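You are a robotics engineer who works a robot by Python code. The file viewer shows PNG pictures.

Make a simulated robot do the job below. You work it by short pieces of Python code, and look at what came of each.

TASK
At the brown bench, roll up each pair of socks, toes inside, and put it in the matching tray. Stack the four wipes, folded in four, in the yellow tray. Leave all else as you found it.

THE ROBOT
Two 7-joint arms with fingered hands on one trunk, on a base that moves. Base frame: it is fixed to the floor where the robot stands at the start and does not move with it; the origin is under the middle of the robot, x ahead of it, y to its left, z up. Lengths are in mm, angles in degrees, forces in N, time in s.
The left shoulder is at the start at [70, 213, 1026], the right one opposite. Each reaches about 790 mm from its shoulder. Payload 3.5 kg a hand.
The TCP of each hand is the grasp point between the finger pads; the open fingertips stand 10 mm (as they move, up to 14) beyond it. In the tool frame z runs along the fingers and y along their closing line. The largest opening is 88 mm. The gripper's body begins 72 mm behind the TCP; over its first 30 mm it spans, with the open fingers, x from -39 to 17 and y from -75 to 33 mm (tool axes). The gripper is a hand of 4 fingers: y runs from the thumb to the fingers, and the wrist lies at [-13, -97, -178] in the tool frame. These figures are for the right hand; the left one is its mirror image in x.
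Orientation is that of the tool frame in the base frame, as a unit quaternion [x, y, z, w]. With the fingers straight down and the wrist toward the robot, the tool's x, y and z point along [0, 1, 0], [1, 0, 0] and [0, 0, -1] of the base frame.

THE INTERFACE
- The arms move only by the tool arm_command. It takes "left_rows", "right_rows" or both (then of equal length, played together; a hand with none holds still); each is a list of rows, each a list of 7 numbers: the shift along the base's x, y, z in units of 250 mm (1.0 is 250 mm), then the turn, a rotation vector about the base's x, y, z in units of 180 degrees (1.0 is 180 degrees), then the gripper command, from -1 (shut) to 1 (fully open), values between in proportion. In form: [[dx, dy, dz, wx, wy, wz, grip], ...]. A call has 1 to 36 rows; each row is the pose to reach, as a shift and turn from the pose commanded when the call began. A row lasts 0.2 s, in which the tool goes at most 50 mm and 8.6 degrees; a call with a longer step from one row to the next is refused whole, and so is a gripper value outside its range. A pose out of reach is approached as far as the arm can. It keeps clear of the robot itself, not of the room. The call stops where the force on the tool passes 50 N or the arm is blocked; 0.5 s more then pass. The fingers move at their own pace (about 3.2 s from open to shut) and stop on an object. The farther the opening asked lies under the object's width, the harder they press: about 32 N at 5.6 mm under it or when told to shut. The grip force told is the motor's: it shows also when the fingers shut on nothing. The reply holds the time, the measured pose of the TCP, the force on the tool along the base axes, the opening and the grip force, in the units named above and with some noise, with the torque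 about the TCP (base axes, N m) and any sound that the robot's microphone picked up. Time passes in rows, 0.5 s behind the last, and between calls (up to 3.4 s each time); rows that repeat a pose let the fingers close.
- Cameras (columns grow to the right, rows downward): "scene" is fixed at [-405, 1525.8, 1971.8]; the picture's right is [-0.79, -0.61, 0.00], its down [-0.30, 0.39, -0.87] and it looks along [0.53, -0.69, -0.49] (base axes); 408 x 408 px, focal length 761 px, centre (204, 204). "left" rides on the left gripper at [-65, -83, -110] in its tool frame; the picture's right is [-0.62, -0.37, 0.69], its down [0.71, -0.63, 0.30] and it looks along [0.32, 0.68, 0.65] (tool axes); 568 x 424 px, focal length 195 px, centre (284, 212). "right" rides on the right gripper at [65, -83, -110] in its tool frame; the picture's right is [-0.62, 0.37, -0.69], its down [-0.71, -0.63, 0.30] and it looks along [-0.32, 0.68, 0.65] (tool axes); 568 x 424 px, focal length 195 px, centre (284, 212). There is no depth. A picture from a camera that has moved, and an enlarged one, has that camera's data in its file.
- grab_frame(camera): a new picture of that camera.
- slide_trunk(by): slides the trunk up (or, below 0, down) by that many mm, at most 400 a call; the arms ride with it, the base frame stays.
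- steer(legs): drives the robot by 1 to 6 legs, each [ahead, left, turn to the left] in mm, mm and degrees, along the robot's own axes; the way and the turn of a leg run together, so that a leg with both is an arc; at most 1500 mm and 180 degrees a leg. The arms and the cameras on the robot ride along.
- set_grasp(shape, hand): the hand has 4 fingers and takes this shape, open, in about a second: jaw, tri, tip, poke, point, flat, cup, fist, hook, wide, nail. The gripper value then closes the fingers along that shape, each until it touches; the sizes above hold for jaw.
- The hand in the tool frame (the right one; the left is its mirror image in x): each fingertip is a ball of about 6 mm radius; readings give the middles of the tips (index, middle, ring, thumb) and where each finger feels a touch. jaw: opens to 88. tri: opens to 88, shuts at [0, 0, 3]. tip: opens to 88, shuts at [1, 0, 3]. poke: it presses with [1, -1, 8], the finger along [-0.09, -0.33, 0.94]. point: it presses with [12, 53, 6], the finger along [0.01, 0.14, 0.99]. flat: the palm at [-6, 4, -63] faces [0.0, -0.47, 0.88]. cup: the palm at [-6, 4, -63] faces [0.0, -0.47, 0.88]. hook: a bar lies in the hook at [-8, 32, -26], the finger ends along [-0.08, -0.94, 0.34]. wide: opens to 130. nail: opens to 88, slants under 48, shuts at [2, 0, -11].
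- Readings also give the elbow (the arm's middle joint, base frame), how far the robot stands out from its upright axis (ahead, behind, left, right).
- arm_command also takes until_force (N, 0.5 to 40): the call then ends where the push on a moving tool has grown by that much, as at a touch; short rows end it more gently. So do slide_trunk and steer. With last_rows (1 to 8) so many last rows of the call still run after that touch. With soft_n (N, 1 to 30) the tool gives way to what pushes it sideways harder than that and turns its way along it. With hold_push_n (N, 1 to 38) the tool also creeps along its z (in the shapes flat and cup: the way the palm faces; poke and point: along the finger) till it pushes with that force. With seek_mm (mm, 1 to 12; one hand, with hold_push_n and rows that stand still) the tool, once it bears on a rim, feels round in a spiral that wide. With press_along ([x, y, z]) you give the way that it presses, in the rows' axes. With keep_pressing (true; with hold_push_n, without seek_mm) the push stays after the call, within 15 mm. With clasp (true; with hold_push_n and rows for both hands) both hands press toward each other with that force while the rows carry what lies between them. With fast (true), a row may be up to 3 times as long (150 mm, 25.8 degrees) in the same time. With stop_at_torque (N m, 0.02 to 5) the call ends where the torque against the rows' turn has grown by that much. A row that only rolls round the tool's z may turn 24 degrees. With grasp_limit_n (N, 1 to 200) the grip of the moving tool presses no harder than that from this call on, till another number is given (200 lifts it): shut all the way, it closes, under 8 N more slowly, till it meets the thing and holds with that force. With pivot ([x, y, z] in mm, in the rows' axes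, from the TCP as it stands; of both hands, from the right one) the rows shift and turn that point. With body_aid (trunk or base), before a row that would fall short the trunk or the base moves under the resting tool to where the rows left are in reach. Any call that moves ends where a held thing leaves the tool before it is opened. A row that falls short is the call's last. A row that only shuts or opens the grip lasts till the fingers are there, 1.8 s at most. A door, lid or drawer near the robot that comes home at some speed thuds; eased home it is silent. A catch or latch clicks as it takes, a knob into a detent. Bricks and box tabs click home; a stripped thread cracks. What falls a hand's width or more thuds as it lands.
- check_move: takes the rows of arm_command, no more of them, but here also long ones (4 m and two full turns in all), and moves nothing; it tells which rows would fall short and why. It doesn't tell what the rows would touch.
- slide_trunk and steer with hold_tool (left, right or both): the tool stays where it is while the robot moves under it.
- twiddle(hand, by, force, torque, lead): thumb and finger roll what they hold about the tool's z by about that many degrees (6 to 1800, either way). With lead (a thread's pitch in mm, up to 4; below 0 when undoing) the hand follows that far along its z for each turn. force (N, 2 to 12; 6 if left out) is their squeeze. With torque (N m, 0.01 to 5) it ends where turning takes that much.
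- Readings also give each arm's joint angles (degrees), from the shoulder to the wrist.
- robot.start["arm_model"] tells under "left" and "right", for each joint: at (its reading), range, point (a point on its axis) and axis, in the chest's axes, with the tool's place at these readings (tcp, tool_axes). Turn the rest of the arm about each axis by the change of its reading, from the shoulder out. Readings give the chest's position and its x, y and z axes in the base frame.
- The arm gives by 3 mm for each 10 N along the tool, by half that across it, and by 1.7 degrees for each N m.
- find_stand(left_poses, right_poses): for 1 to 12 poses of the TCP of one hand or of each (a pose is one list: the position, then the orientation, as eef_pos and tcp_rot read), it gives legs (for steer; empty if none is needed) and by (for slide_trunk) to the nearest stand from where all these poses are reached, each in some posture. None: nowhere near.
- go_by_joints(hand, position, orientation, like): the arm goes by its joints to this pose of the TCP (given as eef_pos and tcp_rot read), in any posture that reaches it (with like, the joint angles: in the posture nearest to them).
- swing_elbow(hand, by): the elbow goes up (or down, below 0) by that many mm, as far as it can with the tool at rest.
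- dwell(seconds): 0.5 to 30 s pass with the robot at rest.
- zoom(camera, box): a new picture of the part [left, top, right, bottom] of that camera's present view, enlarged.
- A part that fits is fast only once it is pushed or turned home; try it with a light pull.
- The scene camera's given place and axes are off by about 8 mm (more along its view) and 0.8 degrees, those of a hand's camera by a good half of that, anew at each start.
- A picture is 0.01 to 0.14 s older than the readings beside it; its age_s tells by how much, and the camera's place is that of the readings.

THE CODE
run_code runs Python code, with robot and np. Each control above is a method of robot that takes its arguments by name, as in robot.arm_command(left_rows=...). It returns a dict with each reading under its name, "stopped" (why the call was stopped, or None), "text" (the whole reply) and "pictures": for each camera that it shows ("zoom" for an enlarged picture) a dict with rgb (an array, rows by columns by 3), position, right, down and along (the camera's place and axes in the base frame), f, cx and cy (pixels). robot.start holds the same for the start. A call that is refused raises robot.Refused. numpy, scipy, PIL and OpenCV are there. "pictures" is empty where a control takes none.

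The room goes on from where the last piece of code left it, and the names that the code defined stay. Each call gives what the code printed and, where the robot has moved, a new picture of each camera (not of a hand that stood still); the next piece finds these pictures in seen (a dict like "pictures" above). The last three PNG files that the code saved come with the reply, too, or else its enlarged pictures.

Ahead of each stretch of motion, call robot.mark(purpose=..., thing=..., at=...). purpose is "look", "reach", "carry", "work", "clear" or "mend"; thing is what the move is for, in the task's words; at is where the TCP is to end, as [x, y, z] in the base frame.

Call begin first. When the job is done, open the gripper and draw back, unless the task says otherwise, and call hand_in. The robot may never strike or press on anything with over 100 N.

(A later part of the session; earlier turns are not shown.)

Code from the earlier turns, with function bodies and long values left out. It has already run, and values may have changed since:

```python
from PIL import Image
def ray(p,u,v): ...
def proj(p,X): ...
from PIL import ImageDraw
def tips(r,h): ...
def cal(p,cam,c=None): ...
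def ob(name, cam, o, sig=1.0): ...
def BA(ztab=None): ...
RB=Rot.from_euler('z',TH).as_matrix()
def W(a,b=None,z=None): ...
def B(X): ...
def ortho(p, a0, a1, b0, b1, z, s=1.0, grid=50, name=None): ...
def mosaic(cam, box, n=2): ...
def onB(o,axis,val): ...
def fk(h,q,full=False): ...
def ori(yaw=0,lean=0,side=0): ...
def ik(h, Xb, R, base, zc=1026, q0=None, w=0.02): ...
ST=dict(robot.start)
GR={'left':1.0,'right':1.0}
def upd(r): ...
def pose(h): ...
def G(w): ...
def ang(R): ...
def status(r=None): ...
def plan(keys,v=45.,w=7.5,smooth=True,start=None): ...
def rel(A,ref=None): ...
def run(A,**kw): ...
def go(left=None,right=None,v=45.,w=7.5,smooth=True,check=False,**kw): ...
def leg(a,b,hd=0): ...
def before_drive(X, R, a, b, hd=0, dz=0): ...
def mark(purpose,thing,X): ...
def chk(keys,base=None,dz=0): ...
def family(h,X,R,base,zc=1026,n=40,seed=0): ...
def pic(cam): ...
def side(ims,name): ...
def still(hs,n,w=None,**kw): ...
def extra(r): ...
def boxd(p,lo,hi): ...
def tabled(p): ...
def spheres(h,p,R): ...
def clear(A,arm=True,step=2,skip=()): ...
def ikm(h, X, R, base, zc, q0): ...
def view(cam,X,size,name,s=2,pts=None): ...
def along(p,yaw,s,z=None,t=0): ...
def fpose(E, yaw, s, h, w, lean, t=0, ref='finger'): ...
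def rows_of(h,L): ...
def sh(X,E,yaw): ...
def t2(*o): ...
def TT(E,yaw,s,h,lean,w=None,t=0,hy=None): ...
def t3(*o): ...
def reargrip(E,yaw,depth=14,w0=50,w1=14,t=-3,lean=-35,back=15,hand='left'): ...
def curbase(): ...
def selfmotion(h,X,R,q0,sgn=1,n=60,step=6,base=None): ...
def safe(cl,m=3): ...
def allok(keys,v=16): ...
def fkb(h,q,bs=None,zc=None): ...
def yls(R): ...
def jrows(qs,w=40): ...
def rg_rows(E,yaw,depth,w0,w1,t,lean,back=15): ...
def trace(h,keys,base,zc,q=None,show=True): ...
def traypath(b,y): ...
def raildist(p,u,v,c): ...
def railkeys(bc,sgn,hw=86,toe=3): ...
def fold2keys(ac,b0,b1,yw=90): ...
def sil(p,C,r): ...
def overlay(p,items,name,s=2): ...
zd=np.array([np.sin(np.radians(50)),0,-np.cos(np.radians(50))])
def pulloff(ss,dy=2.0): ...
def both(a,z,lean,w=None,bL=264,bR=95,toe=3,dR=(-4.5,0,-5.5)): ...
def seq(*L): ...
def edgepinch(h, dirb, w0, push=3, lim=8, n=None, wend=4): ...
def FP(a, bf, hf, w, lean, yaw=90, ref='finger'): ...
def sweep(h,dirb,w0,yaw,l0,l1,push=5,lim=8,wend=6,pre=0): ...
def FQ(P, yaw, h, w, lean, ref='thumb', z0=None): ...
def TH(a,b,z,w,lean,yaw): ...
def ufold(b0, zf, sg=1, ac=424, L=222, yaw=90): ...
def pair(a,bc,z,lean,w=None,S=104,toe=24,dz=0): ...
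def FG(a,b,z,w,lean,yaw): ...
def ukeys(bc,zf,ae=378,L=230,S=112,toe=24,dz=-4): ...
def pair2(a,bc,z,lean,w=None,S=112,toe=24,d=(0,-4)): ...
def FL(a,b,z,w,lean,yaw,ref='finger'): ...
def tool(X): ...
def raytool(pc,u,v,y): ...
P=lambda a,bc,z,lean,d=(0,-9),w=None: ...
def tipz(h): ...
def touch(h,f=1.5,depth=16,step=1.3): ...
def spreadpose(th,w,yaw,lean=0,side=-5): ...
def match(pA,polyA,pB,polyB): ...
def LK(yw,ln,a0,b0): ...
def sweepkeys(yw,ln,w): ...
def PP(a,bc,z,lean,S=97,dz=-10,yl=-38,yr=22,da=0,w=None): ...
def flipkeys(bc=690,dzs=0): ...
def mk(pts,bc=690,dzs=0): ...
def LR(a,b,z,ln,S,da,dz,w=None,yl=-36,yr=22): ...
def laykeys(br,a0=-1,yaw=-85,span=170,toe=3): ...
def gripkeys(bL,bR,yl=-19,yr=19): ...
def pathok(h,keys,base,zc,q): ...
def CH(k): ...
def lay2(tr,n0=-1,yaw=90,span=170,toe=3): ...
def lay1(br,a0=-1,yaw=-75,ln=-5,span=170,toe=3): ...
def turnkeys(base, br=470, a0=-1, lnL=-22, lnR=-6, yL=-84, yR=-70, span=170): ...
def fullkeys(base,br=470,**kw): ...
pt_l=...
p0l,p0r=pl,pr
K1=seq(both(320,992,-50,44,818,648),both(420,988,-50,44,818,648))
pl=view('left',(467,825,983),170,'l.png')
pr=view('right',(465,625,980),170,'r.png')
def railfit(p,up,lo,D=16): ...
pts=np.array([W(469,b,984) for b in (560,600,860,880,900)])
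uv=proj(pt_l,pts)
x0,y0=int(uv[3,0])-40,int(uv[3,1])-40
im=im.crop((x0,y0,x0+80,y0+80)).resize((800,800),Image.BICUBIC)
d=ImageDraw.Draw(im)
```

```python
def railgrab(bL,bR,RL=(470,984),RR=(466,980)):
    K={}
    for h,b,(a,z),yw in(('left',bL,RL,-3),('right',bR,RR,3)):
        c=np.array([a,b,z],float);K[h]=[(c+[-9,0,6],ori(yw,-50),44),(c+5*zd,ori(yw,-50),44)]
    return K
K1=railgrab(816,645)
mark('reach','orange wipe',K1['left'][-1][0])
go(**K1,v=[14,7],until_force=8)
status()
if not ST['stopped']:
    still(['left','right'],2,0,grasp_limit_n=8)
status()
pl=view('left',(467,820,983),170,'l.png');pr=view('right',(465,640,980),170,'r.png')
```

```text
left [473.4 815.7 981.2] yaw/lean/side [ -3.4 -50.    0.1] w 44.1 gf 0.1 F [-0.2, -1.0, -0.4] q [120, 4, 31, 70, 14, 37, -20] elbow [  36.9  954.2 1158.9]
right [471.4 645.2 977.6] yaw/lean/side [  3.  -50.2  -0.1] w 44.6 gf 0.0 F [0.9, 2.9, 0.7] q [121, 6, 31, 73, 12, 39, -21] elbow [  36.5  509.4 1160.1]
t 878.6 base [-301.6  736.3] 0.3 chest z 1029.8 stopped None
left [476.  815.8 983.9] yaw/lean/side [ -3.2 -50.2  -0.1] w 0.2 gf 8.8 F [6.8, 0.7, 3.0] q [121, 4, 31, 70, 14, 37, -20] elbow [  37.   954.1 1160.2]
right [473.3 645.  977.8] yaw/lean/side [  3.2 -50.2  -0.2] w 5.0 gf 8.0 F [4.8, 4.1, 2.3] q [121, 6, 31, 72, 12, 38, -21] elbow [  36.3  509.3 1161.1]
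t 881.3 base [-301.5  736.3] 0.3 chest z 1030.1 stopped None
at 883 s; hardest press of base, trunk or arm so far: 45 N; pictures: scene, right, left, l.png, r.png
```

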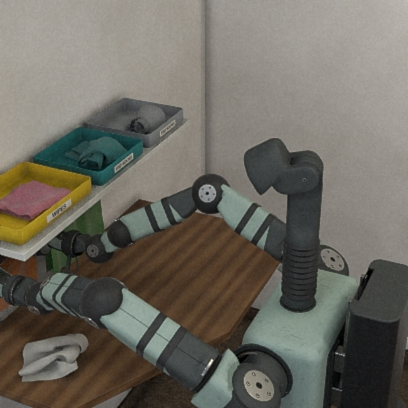

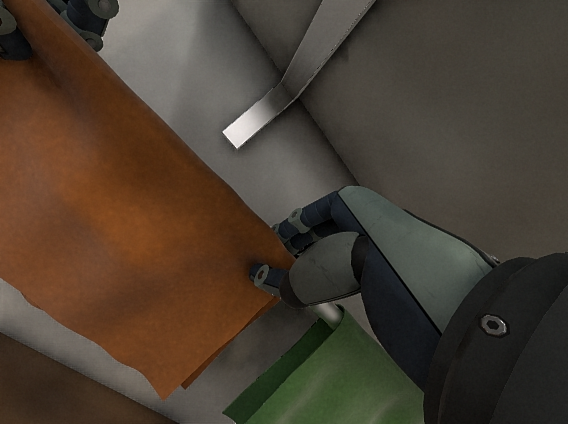

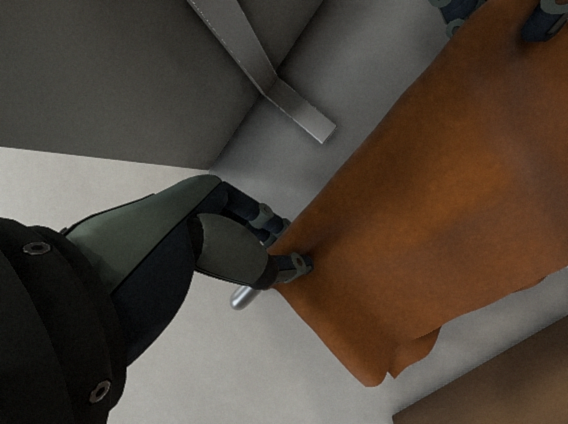

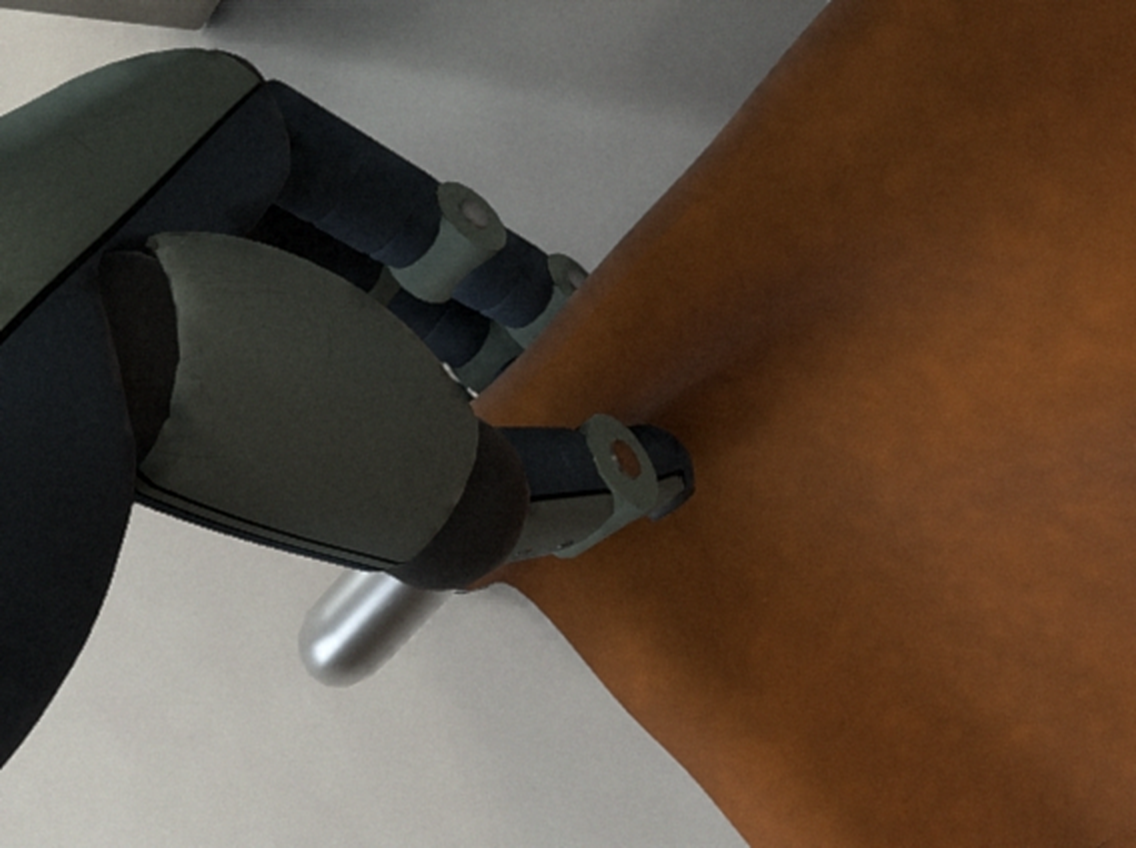

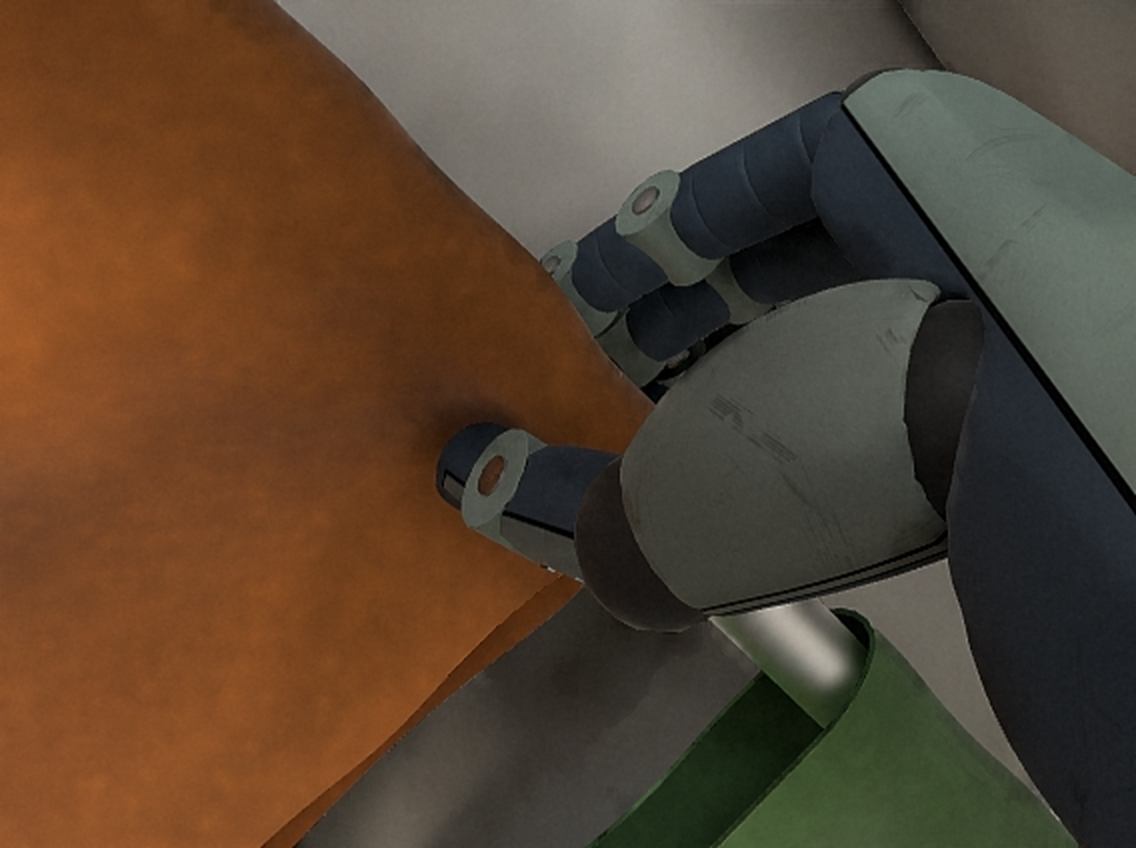

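```python
mark('carry','orange wipe',(449,816,1007))
r=upd(robot.arm_command(**pulloff([3,6,9,12,14.5,17,19,21,23,24.5,26,27.5,29,31,35]),until_force=22))
GR['left']=GR['right']=-1
status()
pl=view('left',(455,800,983),200,'l.png');pr=view('right',(455,660,980),200,'r.png')
```

```text
left [ 447.4  816.  1006.3] yaw/lean/side [ -2.9 -50.   -0.2] w 0.0 gf 7.7 F [-0.2, -0.4, -0.4] q [127, 6, 33, 79, 18, 39, -18] elbow [  21.3  965.2 1187.1]
right [ 445.4  645.8 1001.1] yaw/lean/side [  3.1 -50.    0.1] w 3.1 gf 8.0 F [0.8, 3.0, 0.5] q [127, 9, 34, 81, 16, 41, -21] elbow [  21.7  494.5 1184.9]
t 886.0 base [-301.6  736.3] 0.3 chest z 1029.4 stopped None
at 888 s; hardest press of base, trunk or arm so far: 45 N; pictures: scene, right, left, l.png, r.png
```

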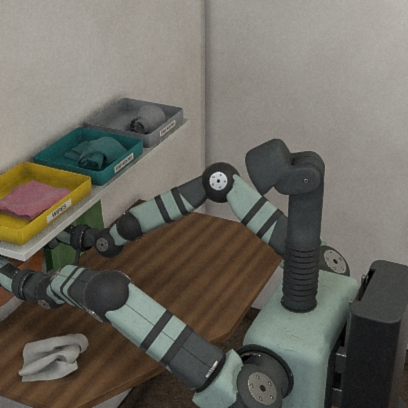

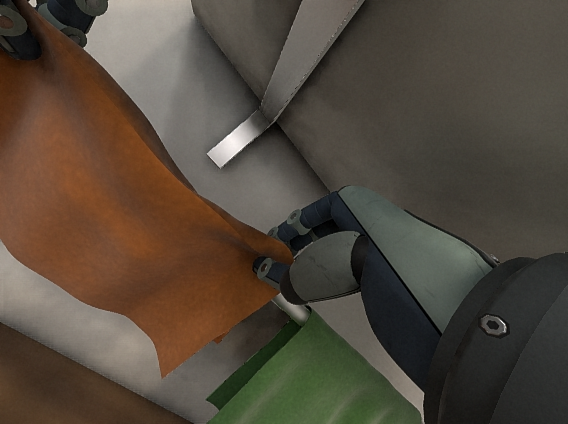

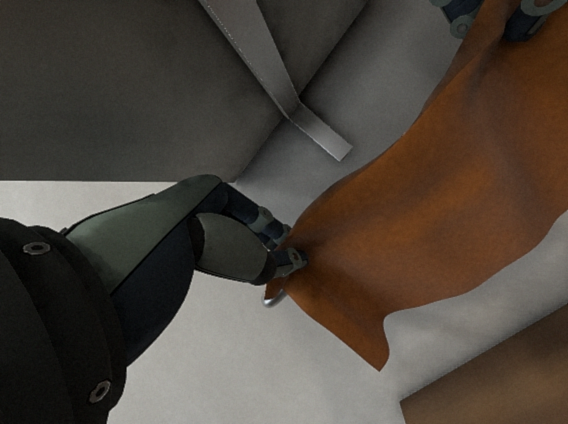

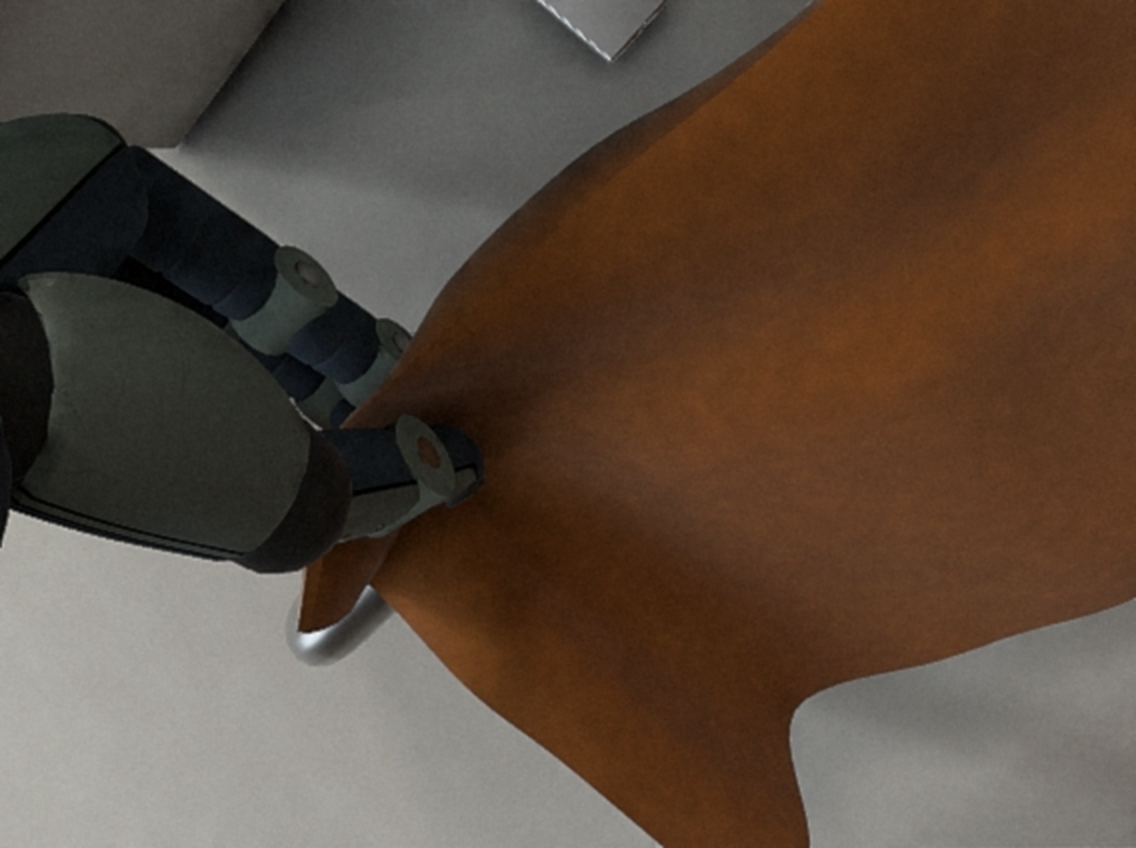

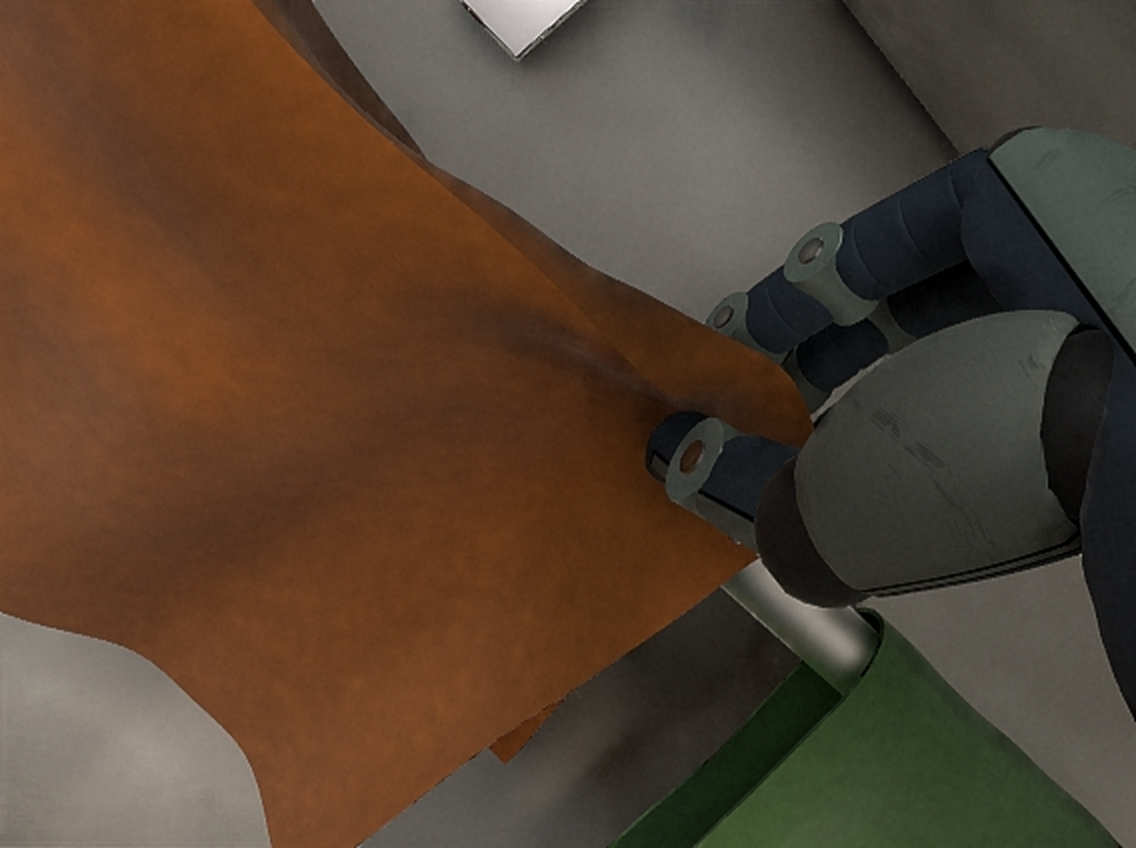

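```python
K1=seq(both(390,1003,-50,None,816,645),both(325,998,-48,None,816,645),both(300,970,-38,None,816,645))
mark('carry','orange wipe',(300,816,970))
if allok(K1,v=[14,16,14]):
    go(**K1,v=[14,16,14],until_force=None) if False else go(**K1,v=[14,16,14])
status()
ps=view('scene',(300,730,900),360,'s.png')
pl=view('left',(310,730,890),400,'l.png');pr=view('right',(310,730,890),400,'r.png')
```

```text
left [299.8 816.1 969.2] yaw/lean/side [ -3.3 -37.7   0.1] w 0.0 gf 7.8 F [-0.3, -0.8, -0.3] q [138, 15, 46, 114, 46, 44, 0] elbow [ -20.8 1005.8 1231.1]
right [294.9 644.2 964.6] yaw/lean/side [  3.  -38.    0.1] w 3.1 gf 7.6 F [0.6, 2.9, 0.4] q [137, 19, 46, 117, 46, 46, -2] elbow [ -19.3  450.6 1225. ]
t 890.5 base [-301.6  736.3] 0.3 chest z 1028.7 stopped None
at 893 s; hardest press of base, trunk or arm so far: 45 N; pictures: scene, right, left, s.png, l.png, r.png
```

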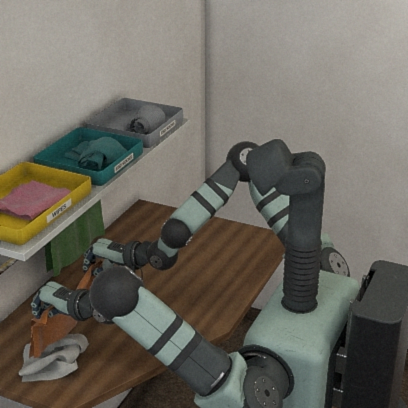

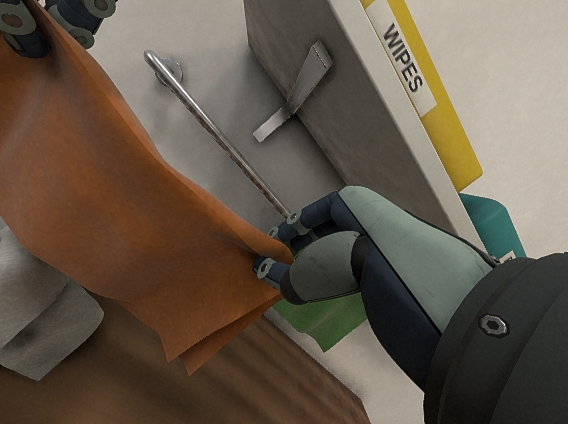

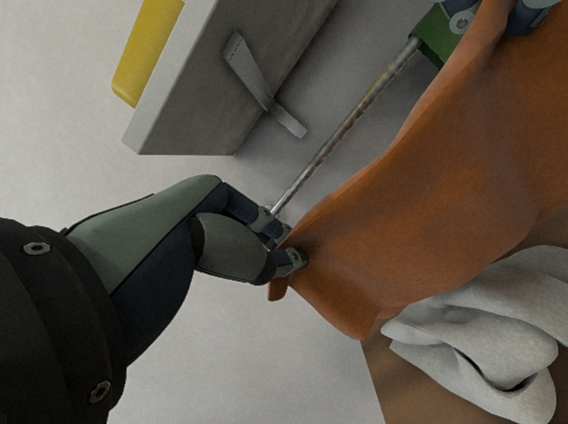

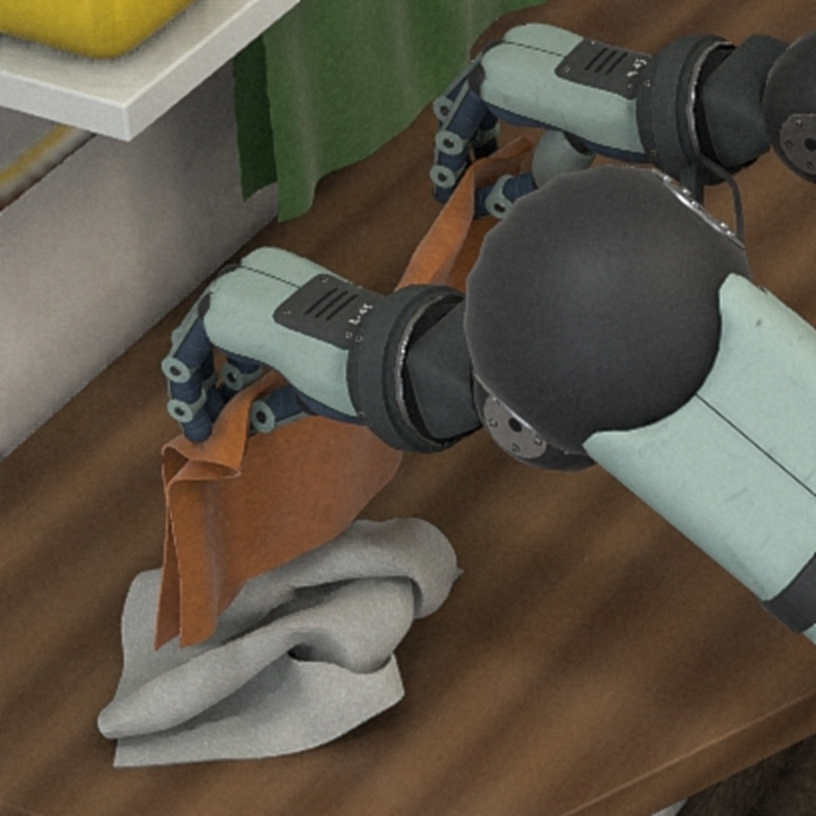

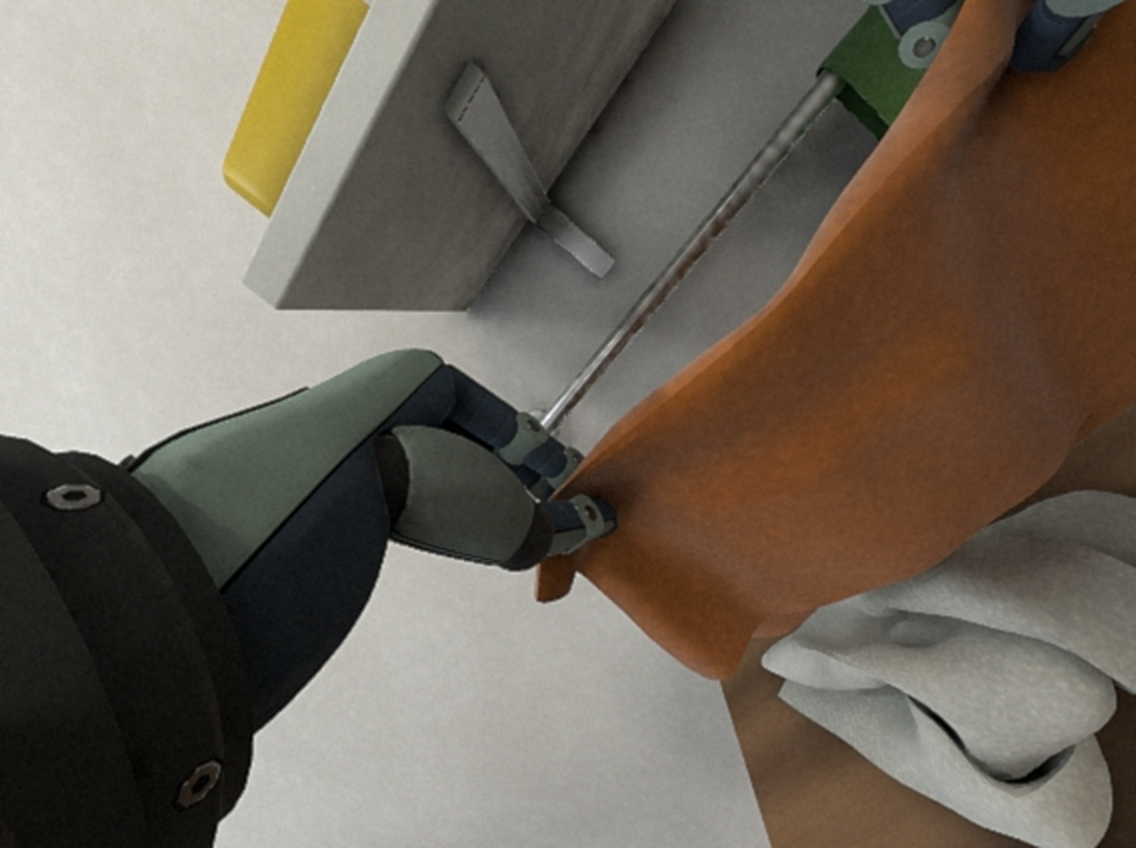

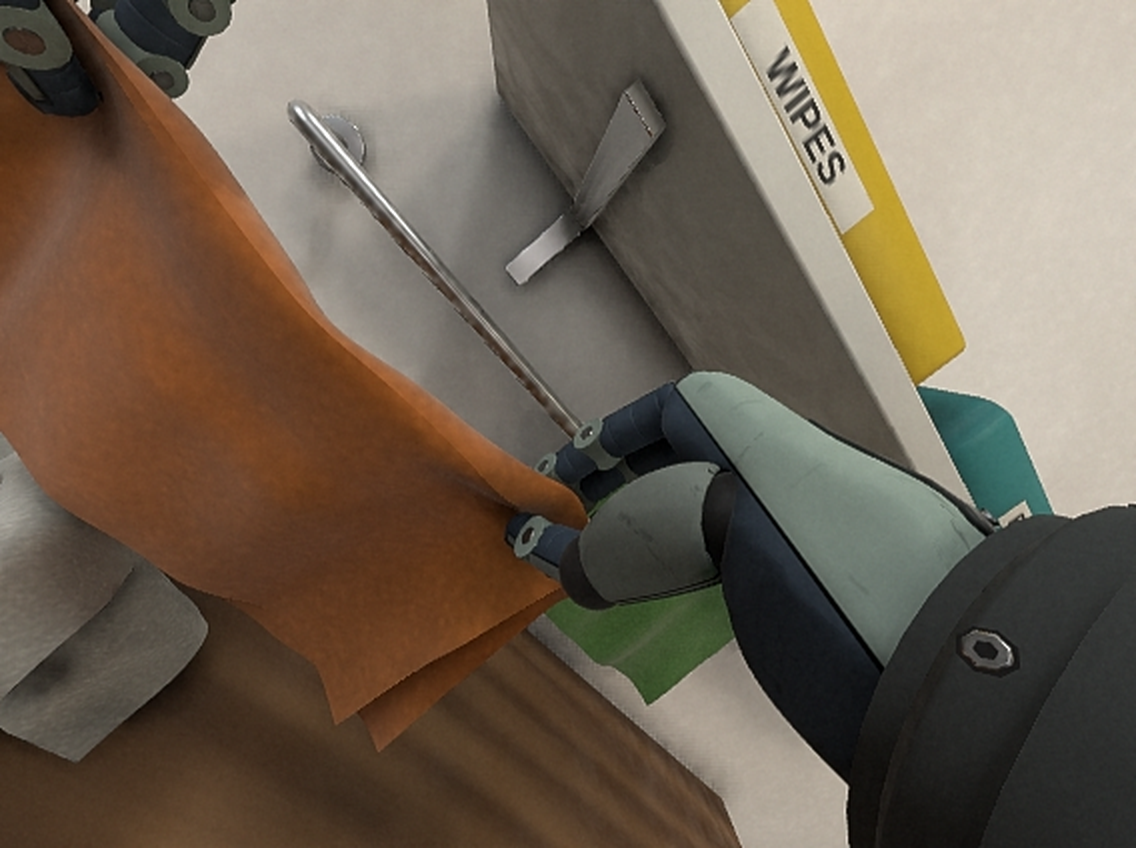

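```python
base=(-320,790,-28)
kw=dict(a0=-7,lnL=-25,lnR=-18,yL=-90,yR=-80,span=172)
K=turnkeys(base,470,**kw)
print(chk(K,base=base))
for k in K['left']: print(np.round(k[0]),end=' ')
mark('carry','orange wipe',(250,575,969))
upd(robot.steer(legs=[leg(*base)]))
status()
K=turnkeys(curbase()[0],470,**kw);K={h:K[h][1:] for h in K}
print(allok(K))
```

```text
every row is in reach
[250. 584. 965.] [231. 504. 953.] [204. 416. 942.] [165. 322. 930.] [165 350 888] [165 403 838] [165 448 808] [165 470 800] left [247.4 578.2 969.2] yaw/lean/side [-31.4 -37.7   0.1] w 0.0 gf 7.9 F [-0.7, -0.3, -0.7] q [138, 15, 46, 114, 46, 44, 0] elbow [  52.8  896.  1231.1]
right [161.9 429.  964.4] yaw/lean/side [-25.2 -38.    0.1] w 3.1 gf 7.9 F [1.8, 2.2, 0.5] q [137, 19, 46, 117, 46, 46, -2] elbow [-207.7  405.9 1225.2]
t 895.1 base [-318.2  789.1] -27.9 chest z 1028.4 stopped None
True
at 895 s; hardest press of base, trunk or arm so far: 45 N; pictures: scene, right, left
```

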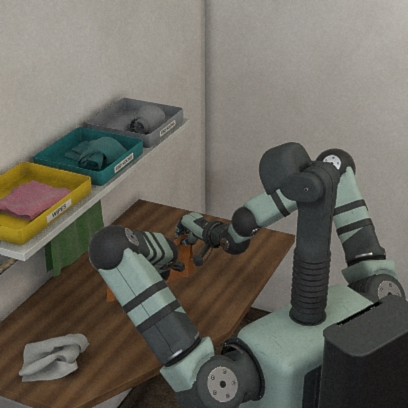

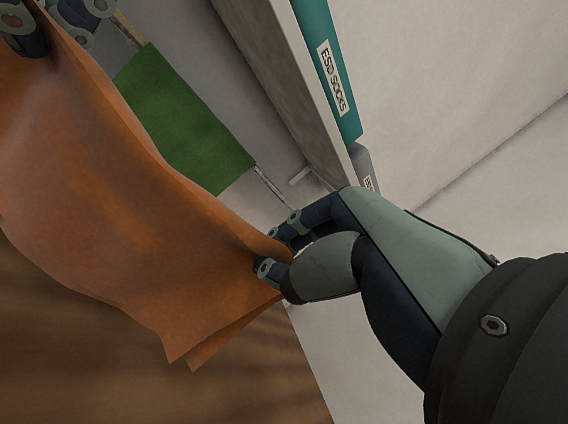

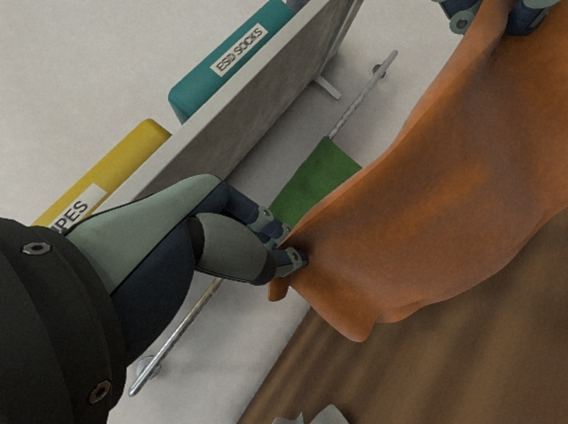

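```python
mark('carry','orange wipe',K['left'][2][0])
go(**{h:K[h][:3] for h in K},v=24,w=6)
status()
ps=view('scene',(80,350,850),400,'s.png')
pl=view('left',(80,320,840),400,'l.png');pr=view('right',(60,320,840),400,'r.png')
```

```text
left [164.3 321.3 930.1] yaw/lean/side [-89.9 -25.3   0.2] w 0.0 gf 8.0 F [-0.1, -0.7, -0.8] q [110, -11, 44, 45, -7, -23, -47] elbow [  52.5  751.3 1104. ]
right [ -7.6 321.1 925.7] yaw/lean/side [-79.8 -18.2  -0. ] w 3.1 gf 8.0 F [1.3, 1.0, 0.0] q [149, 4, 29, 121, 69, 0, 51] elbow [-207.9  483.1 1268.9]
t 898.8 base [-318.3  789.1] -27.9 chest z 1028.1 stopped None
at 900 s; hardest press of base, trunk or arm so far: 45 N; pictures: scene, right, left, s.png, l.png, r.png
```

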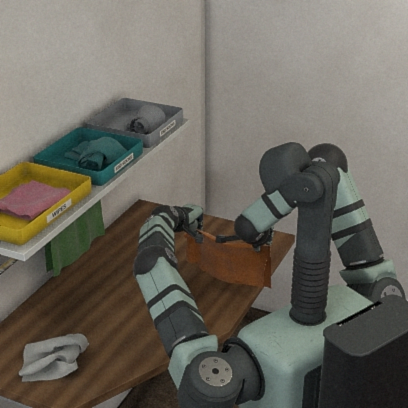

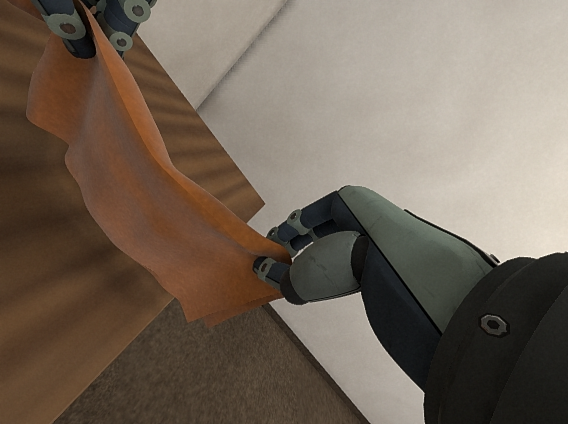

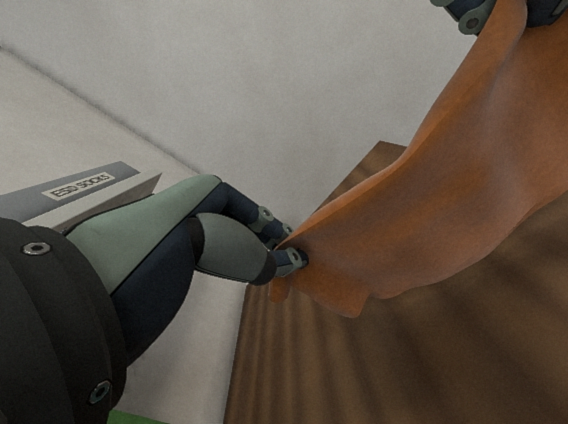

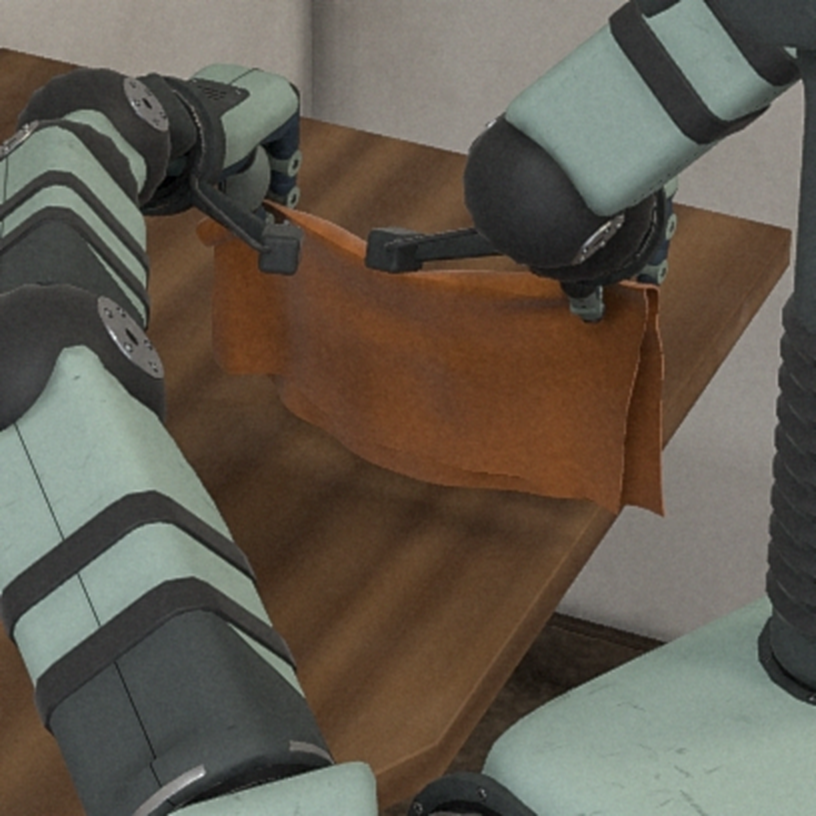

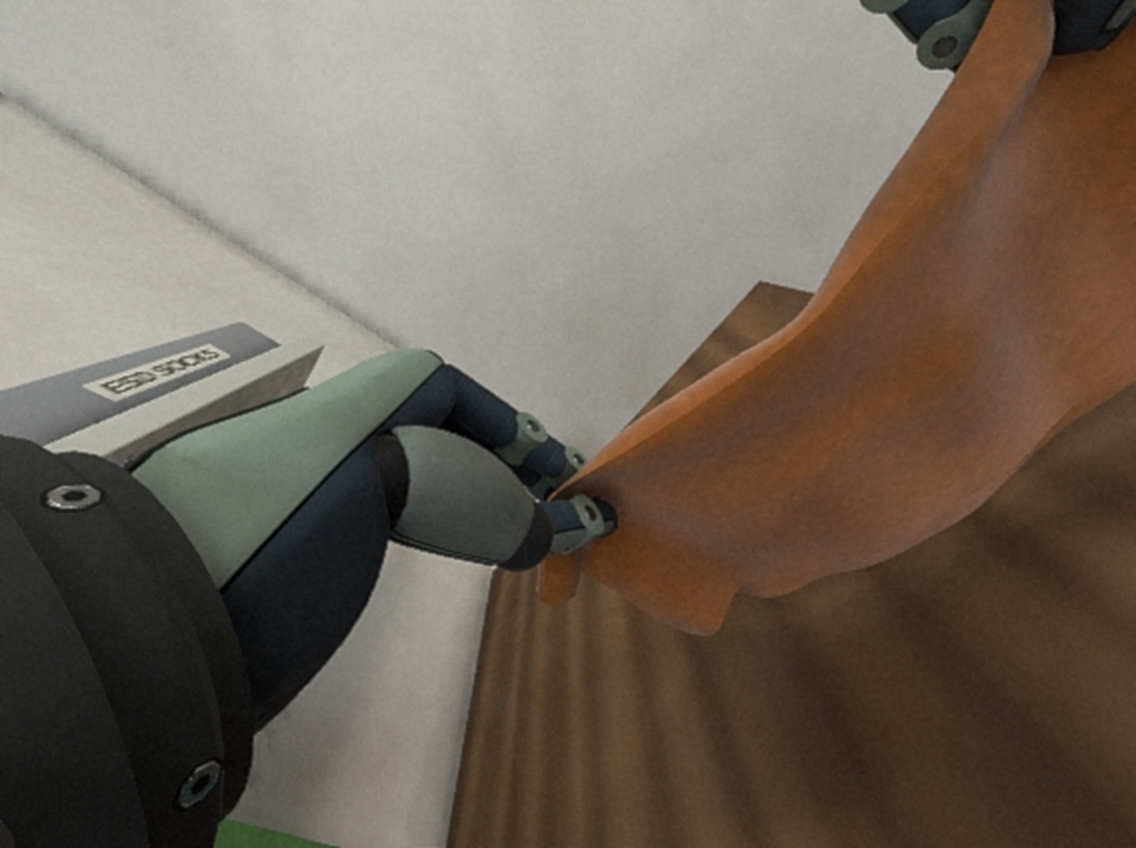

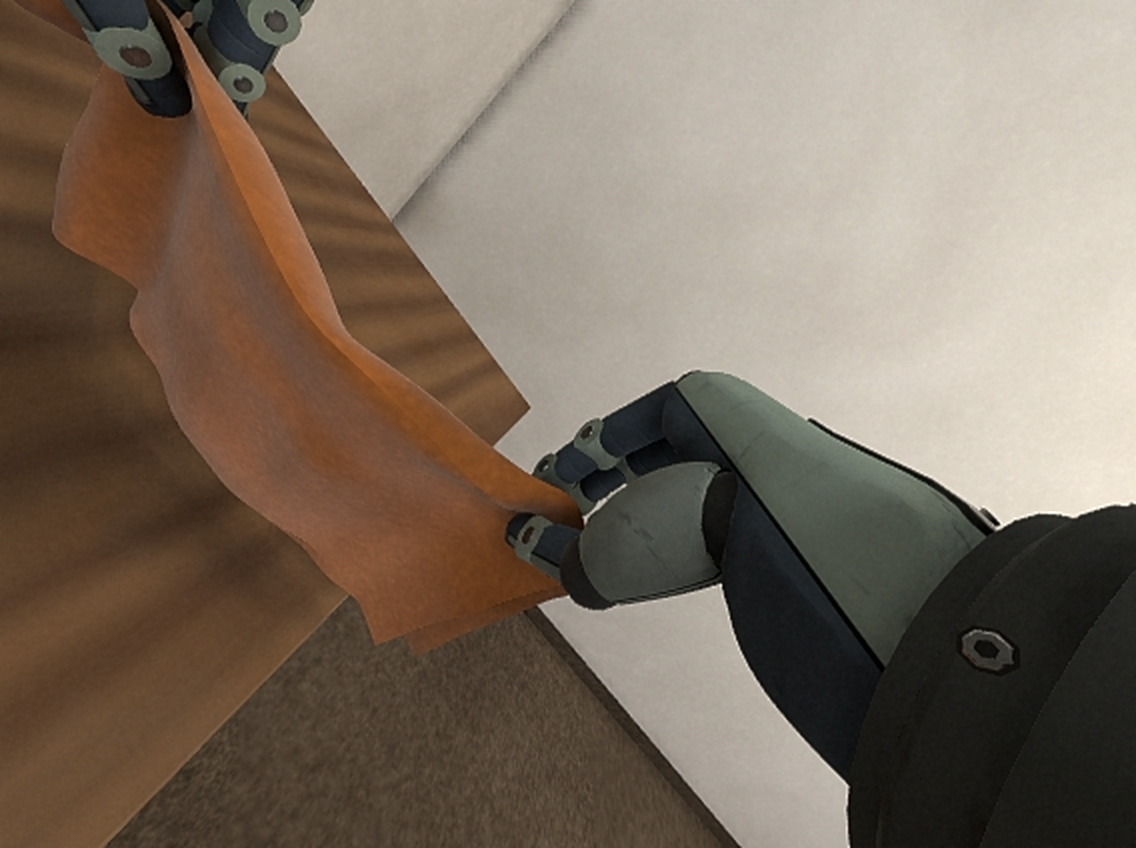

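```python
print('front',t3((pr,376,644),(ps,618,513)),'back',t3((pr,415,656),(ps,664,516)))
print('far',t3((pl,708,635),(pr,56,238)),t3((pl,708,635),(ps,222,368)))
print('ridge end',onB((ps,658/2,287/2),1,321),onB((ps,590/2,318/2),1,329))
for uv in [(350,597),(105,846),(497,443),(530,407)]: print(onB((pr,uv[0]/2,uv[1]/2),2,780))
for uv in [(618,513),(445,745),(790,232)]: print(onB((ps,uv[0]/2,uv[1]/2),2,780))
print(tipz('right').round(1))
```

```text
front (array([-24.3, 328. , 807.5]), [2.3, 2.3]) back (array([-45. , 318.7, 806.5]), [2.6, 2.6])
far (array([210.3, 298.4, 796.7]), [0.3, 0.3]) (array([198.4, 316.2, 821.1]), [1.5, 1.5])
ridge end [-35.2 321.  936.4] [ -4.4 329.  915.1]
[ -5.8 304.1 780. ]
[ -4.5 407.7 780. ]
[ -5.   99.3 780. ]
[ -3.4  -8.1 780. ]
[-10.4 294.7 780. ]
[ -4.1 499.1 780. ]
[-6.0e-01  4.5e+00  7.8e+02]
[[-9.000e-01  3.195e+02  9.230e+02]
 [-1.680e+01  3.165e+02  9.239e+02]
 [-3.070e+01  3.177e+02  9.263e+02]
 [-8.600e+00  3.298e+02  9.213e+02]]
at 900 s; hardest press of base, trunk or arm so far: 45 N; pictures: none, as the robot has not moved
```

```python
kw['a0']=-14
K=turnkeys(curbase()[0],470,**kw);K={h:K[h][4:] for h in K}
mark('carry','orange wipe',K['left'][-1][0])
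if allok(K,v=14):
    go(**K,v=[13,15,14,9])
status()
ps=view('scene',(80,400,800),400,'s.png')
pl=view('left',(100,400,790),400,'l.png');pr=view('right',(40,400,790),400,'r.png')
```

```text
left [158.3 470.4 799.7] yaw/lean/side [-90.2 -24.9  -0.3] w 0.0 gf 8.2 F [-0.6, -0.7, 0.0] q [110, 12, 34, 87, -20, 0, -65] elbow [ 113.9  853.8 1106. ]
right [-13.7 471.2 795.3] yaw/lean/side [-80.2 -17.9  -0.2] w 3.1 gf 8.5 F [1.2, 0.8, 0.5] q [125, -19, 46, 122, 82, -5, 86] elbow [ -96.5  564.3 1170. ]
t 904.1 base [-318.2  789.1] -27.9 chest z 1029.4 stopped None
at 904 s; hardest press of base, trunk or arm so far: 45 N; pictures: scene, right, left, s.png, l.png, r.png
```

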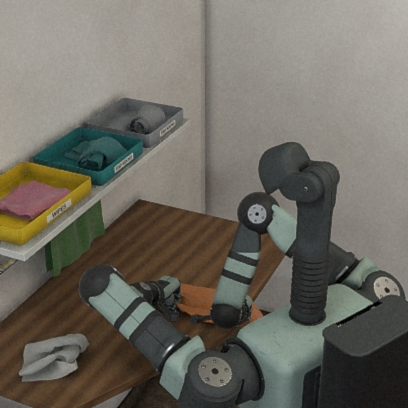

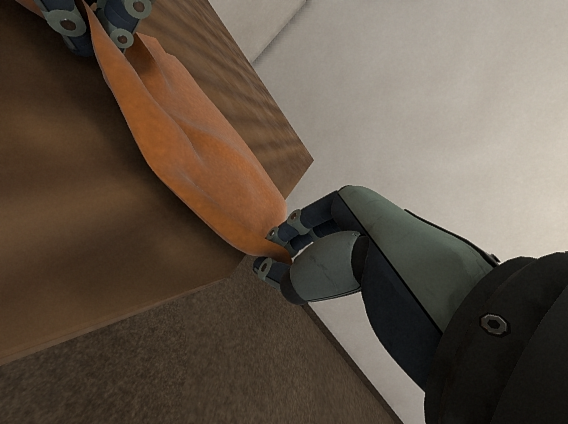

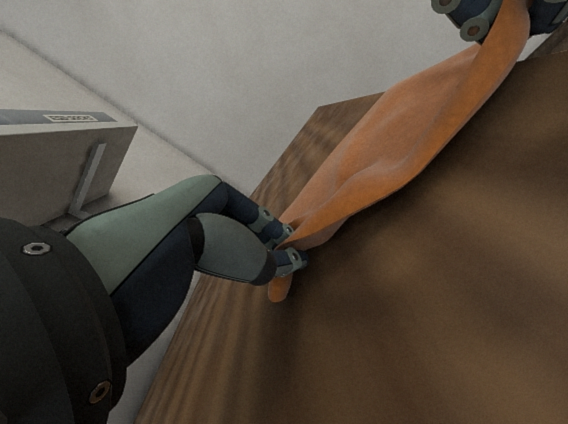

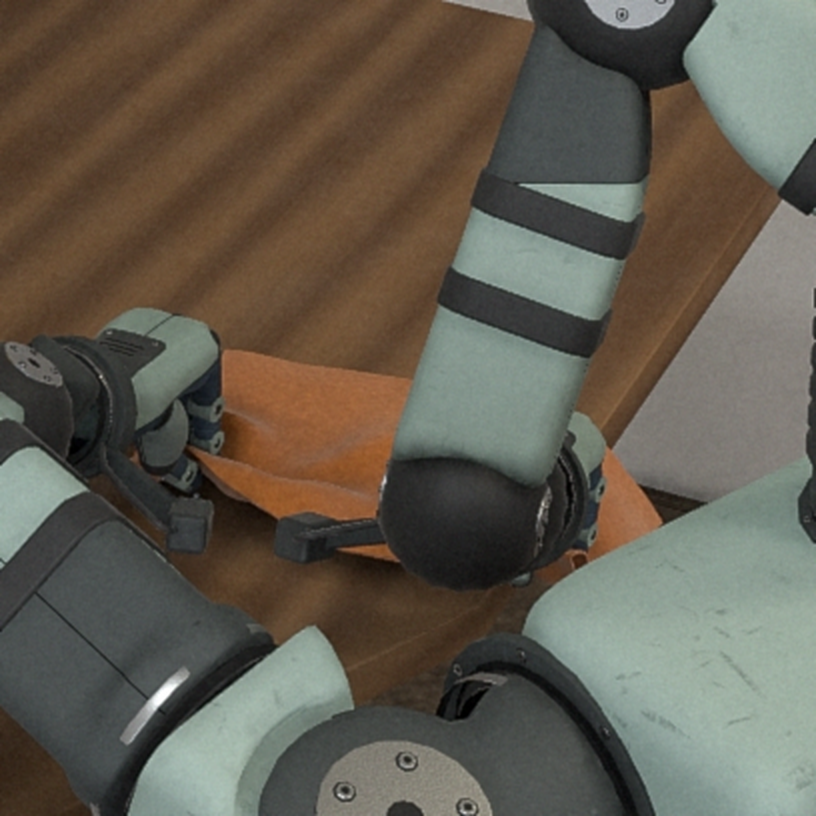

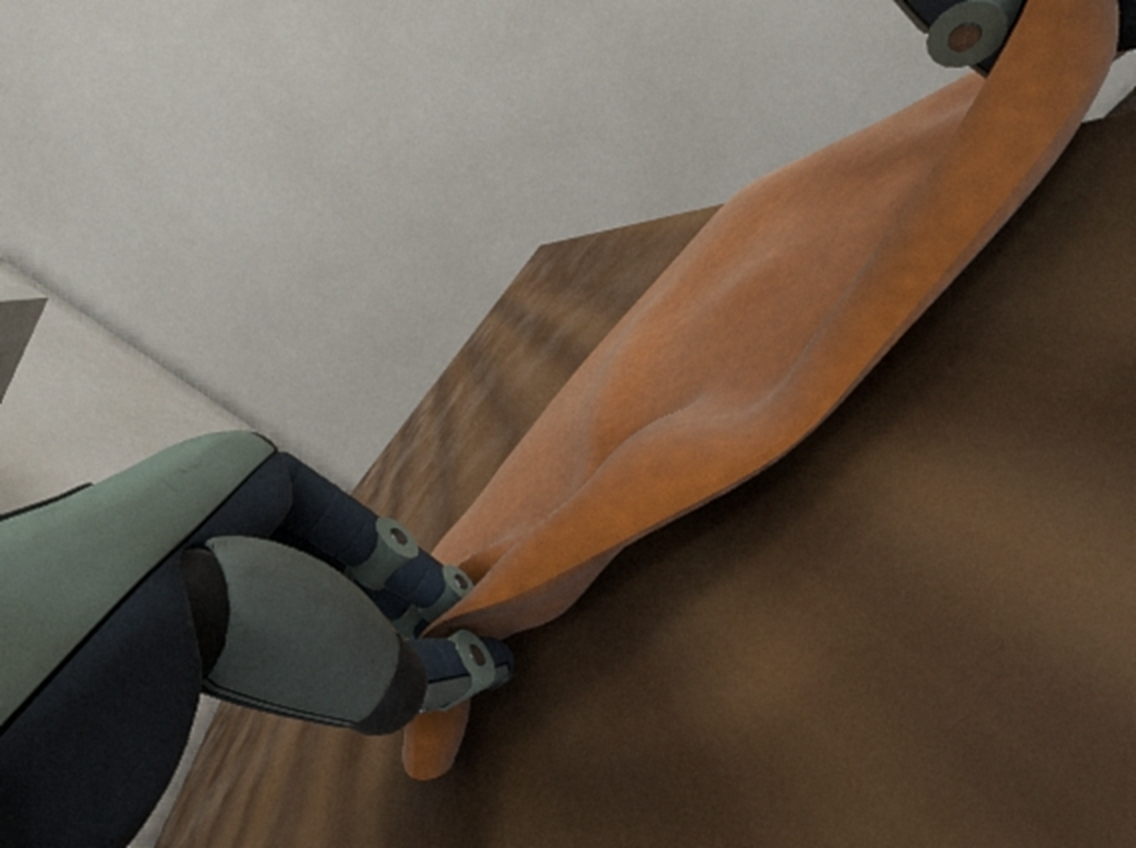

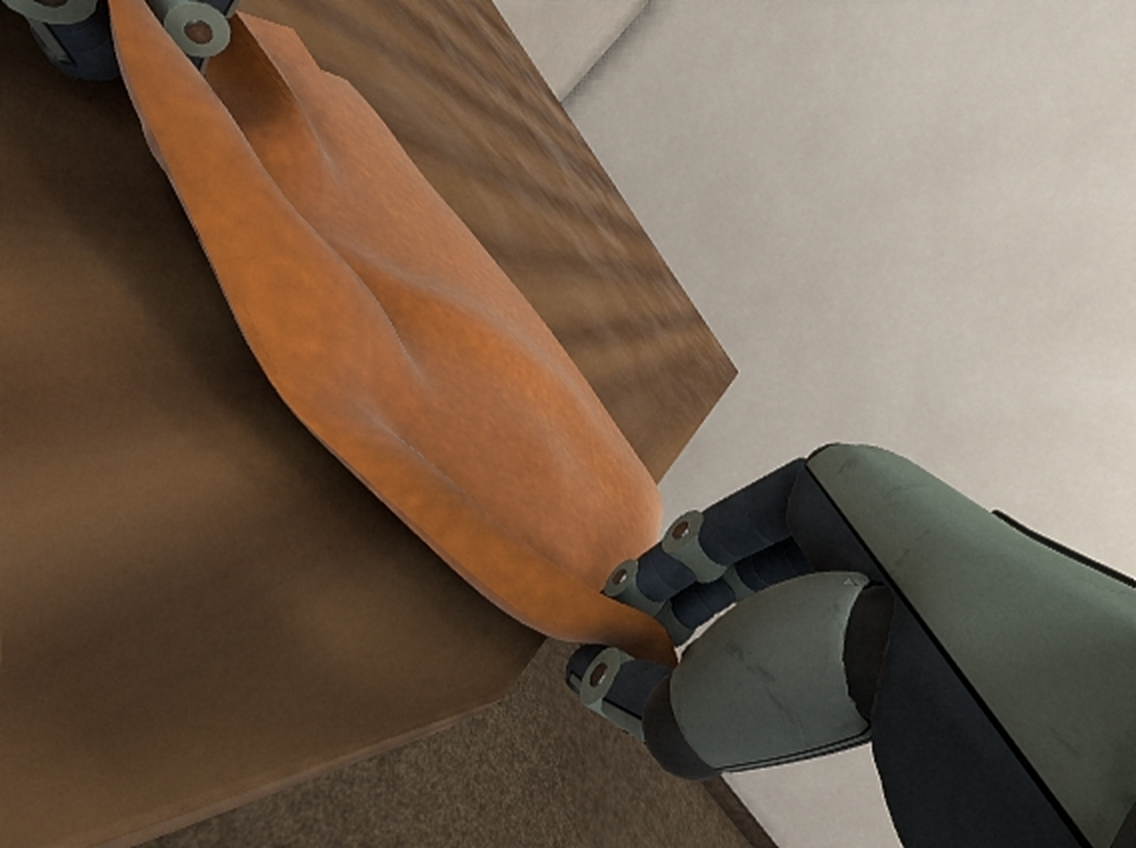

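```python
print(tipz('left').round(0),tipz('right').round(0))
K1={'left':[TH(158,487,795.5,18,-19,-90),TH(158,506,795.5,26,-14,-90),TH(158,524,796,28,-13,-90),TH(150,530,840,40,-18,-80)],
    'right':[TH(-15,487,791,18,-14,-78),TH(-15,505,791,26,-10,-74),TH(-16,522,792,28,-9,-70),TH(-18,520,840,40,-12,-58)]}
print(allok(K1,v=[4,7,9,15]))
```

```text
[[153. 469. 798.]
 [167. 469. 797.]
 [181. 473. 798.]
 [160. 480. 792.]] [[ -7. 470. 793.]
 [-23. 467. 794.]
 [-37. 468. 796.]
 [-15. 480. 791.]]
True
at 904 s; hardest press of base, trunk or arm so far: 45 N; pictures: scene
```

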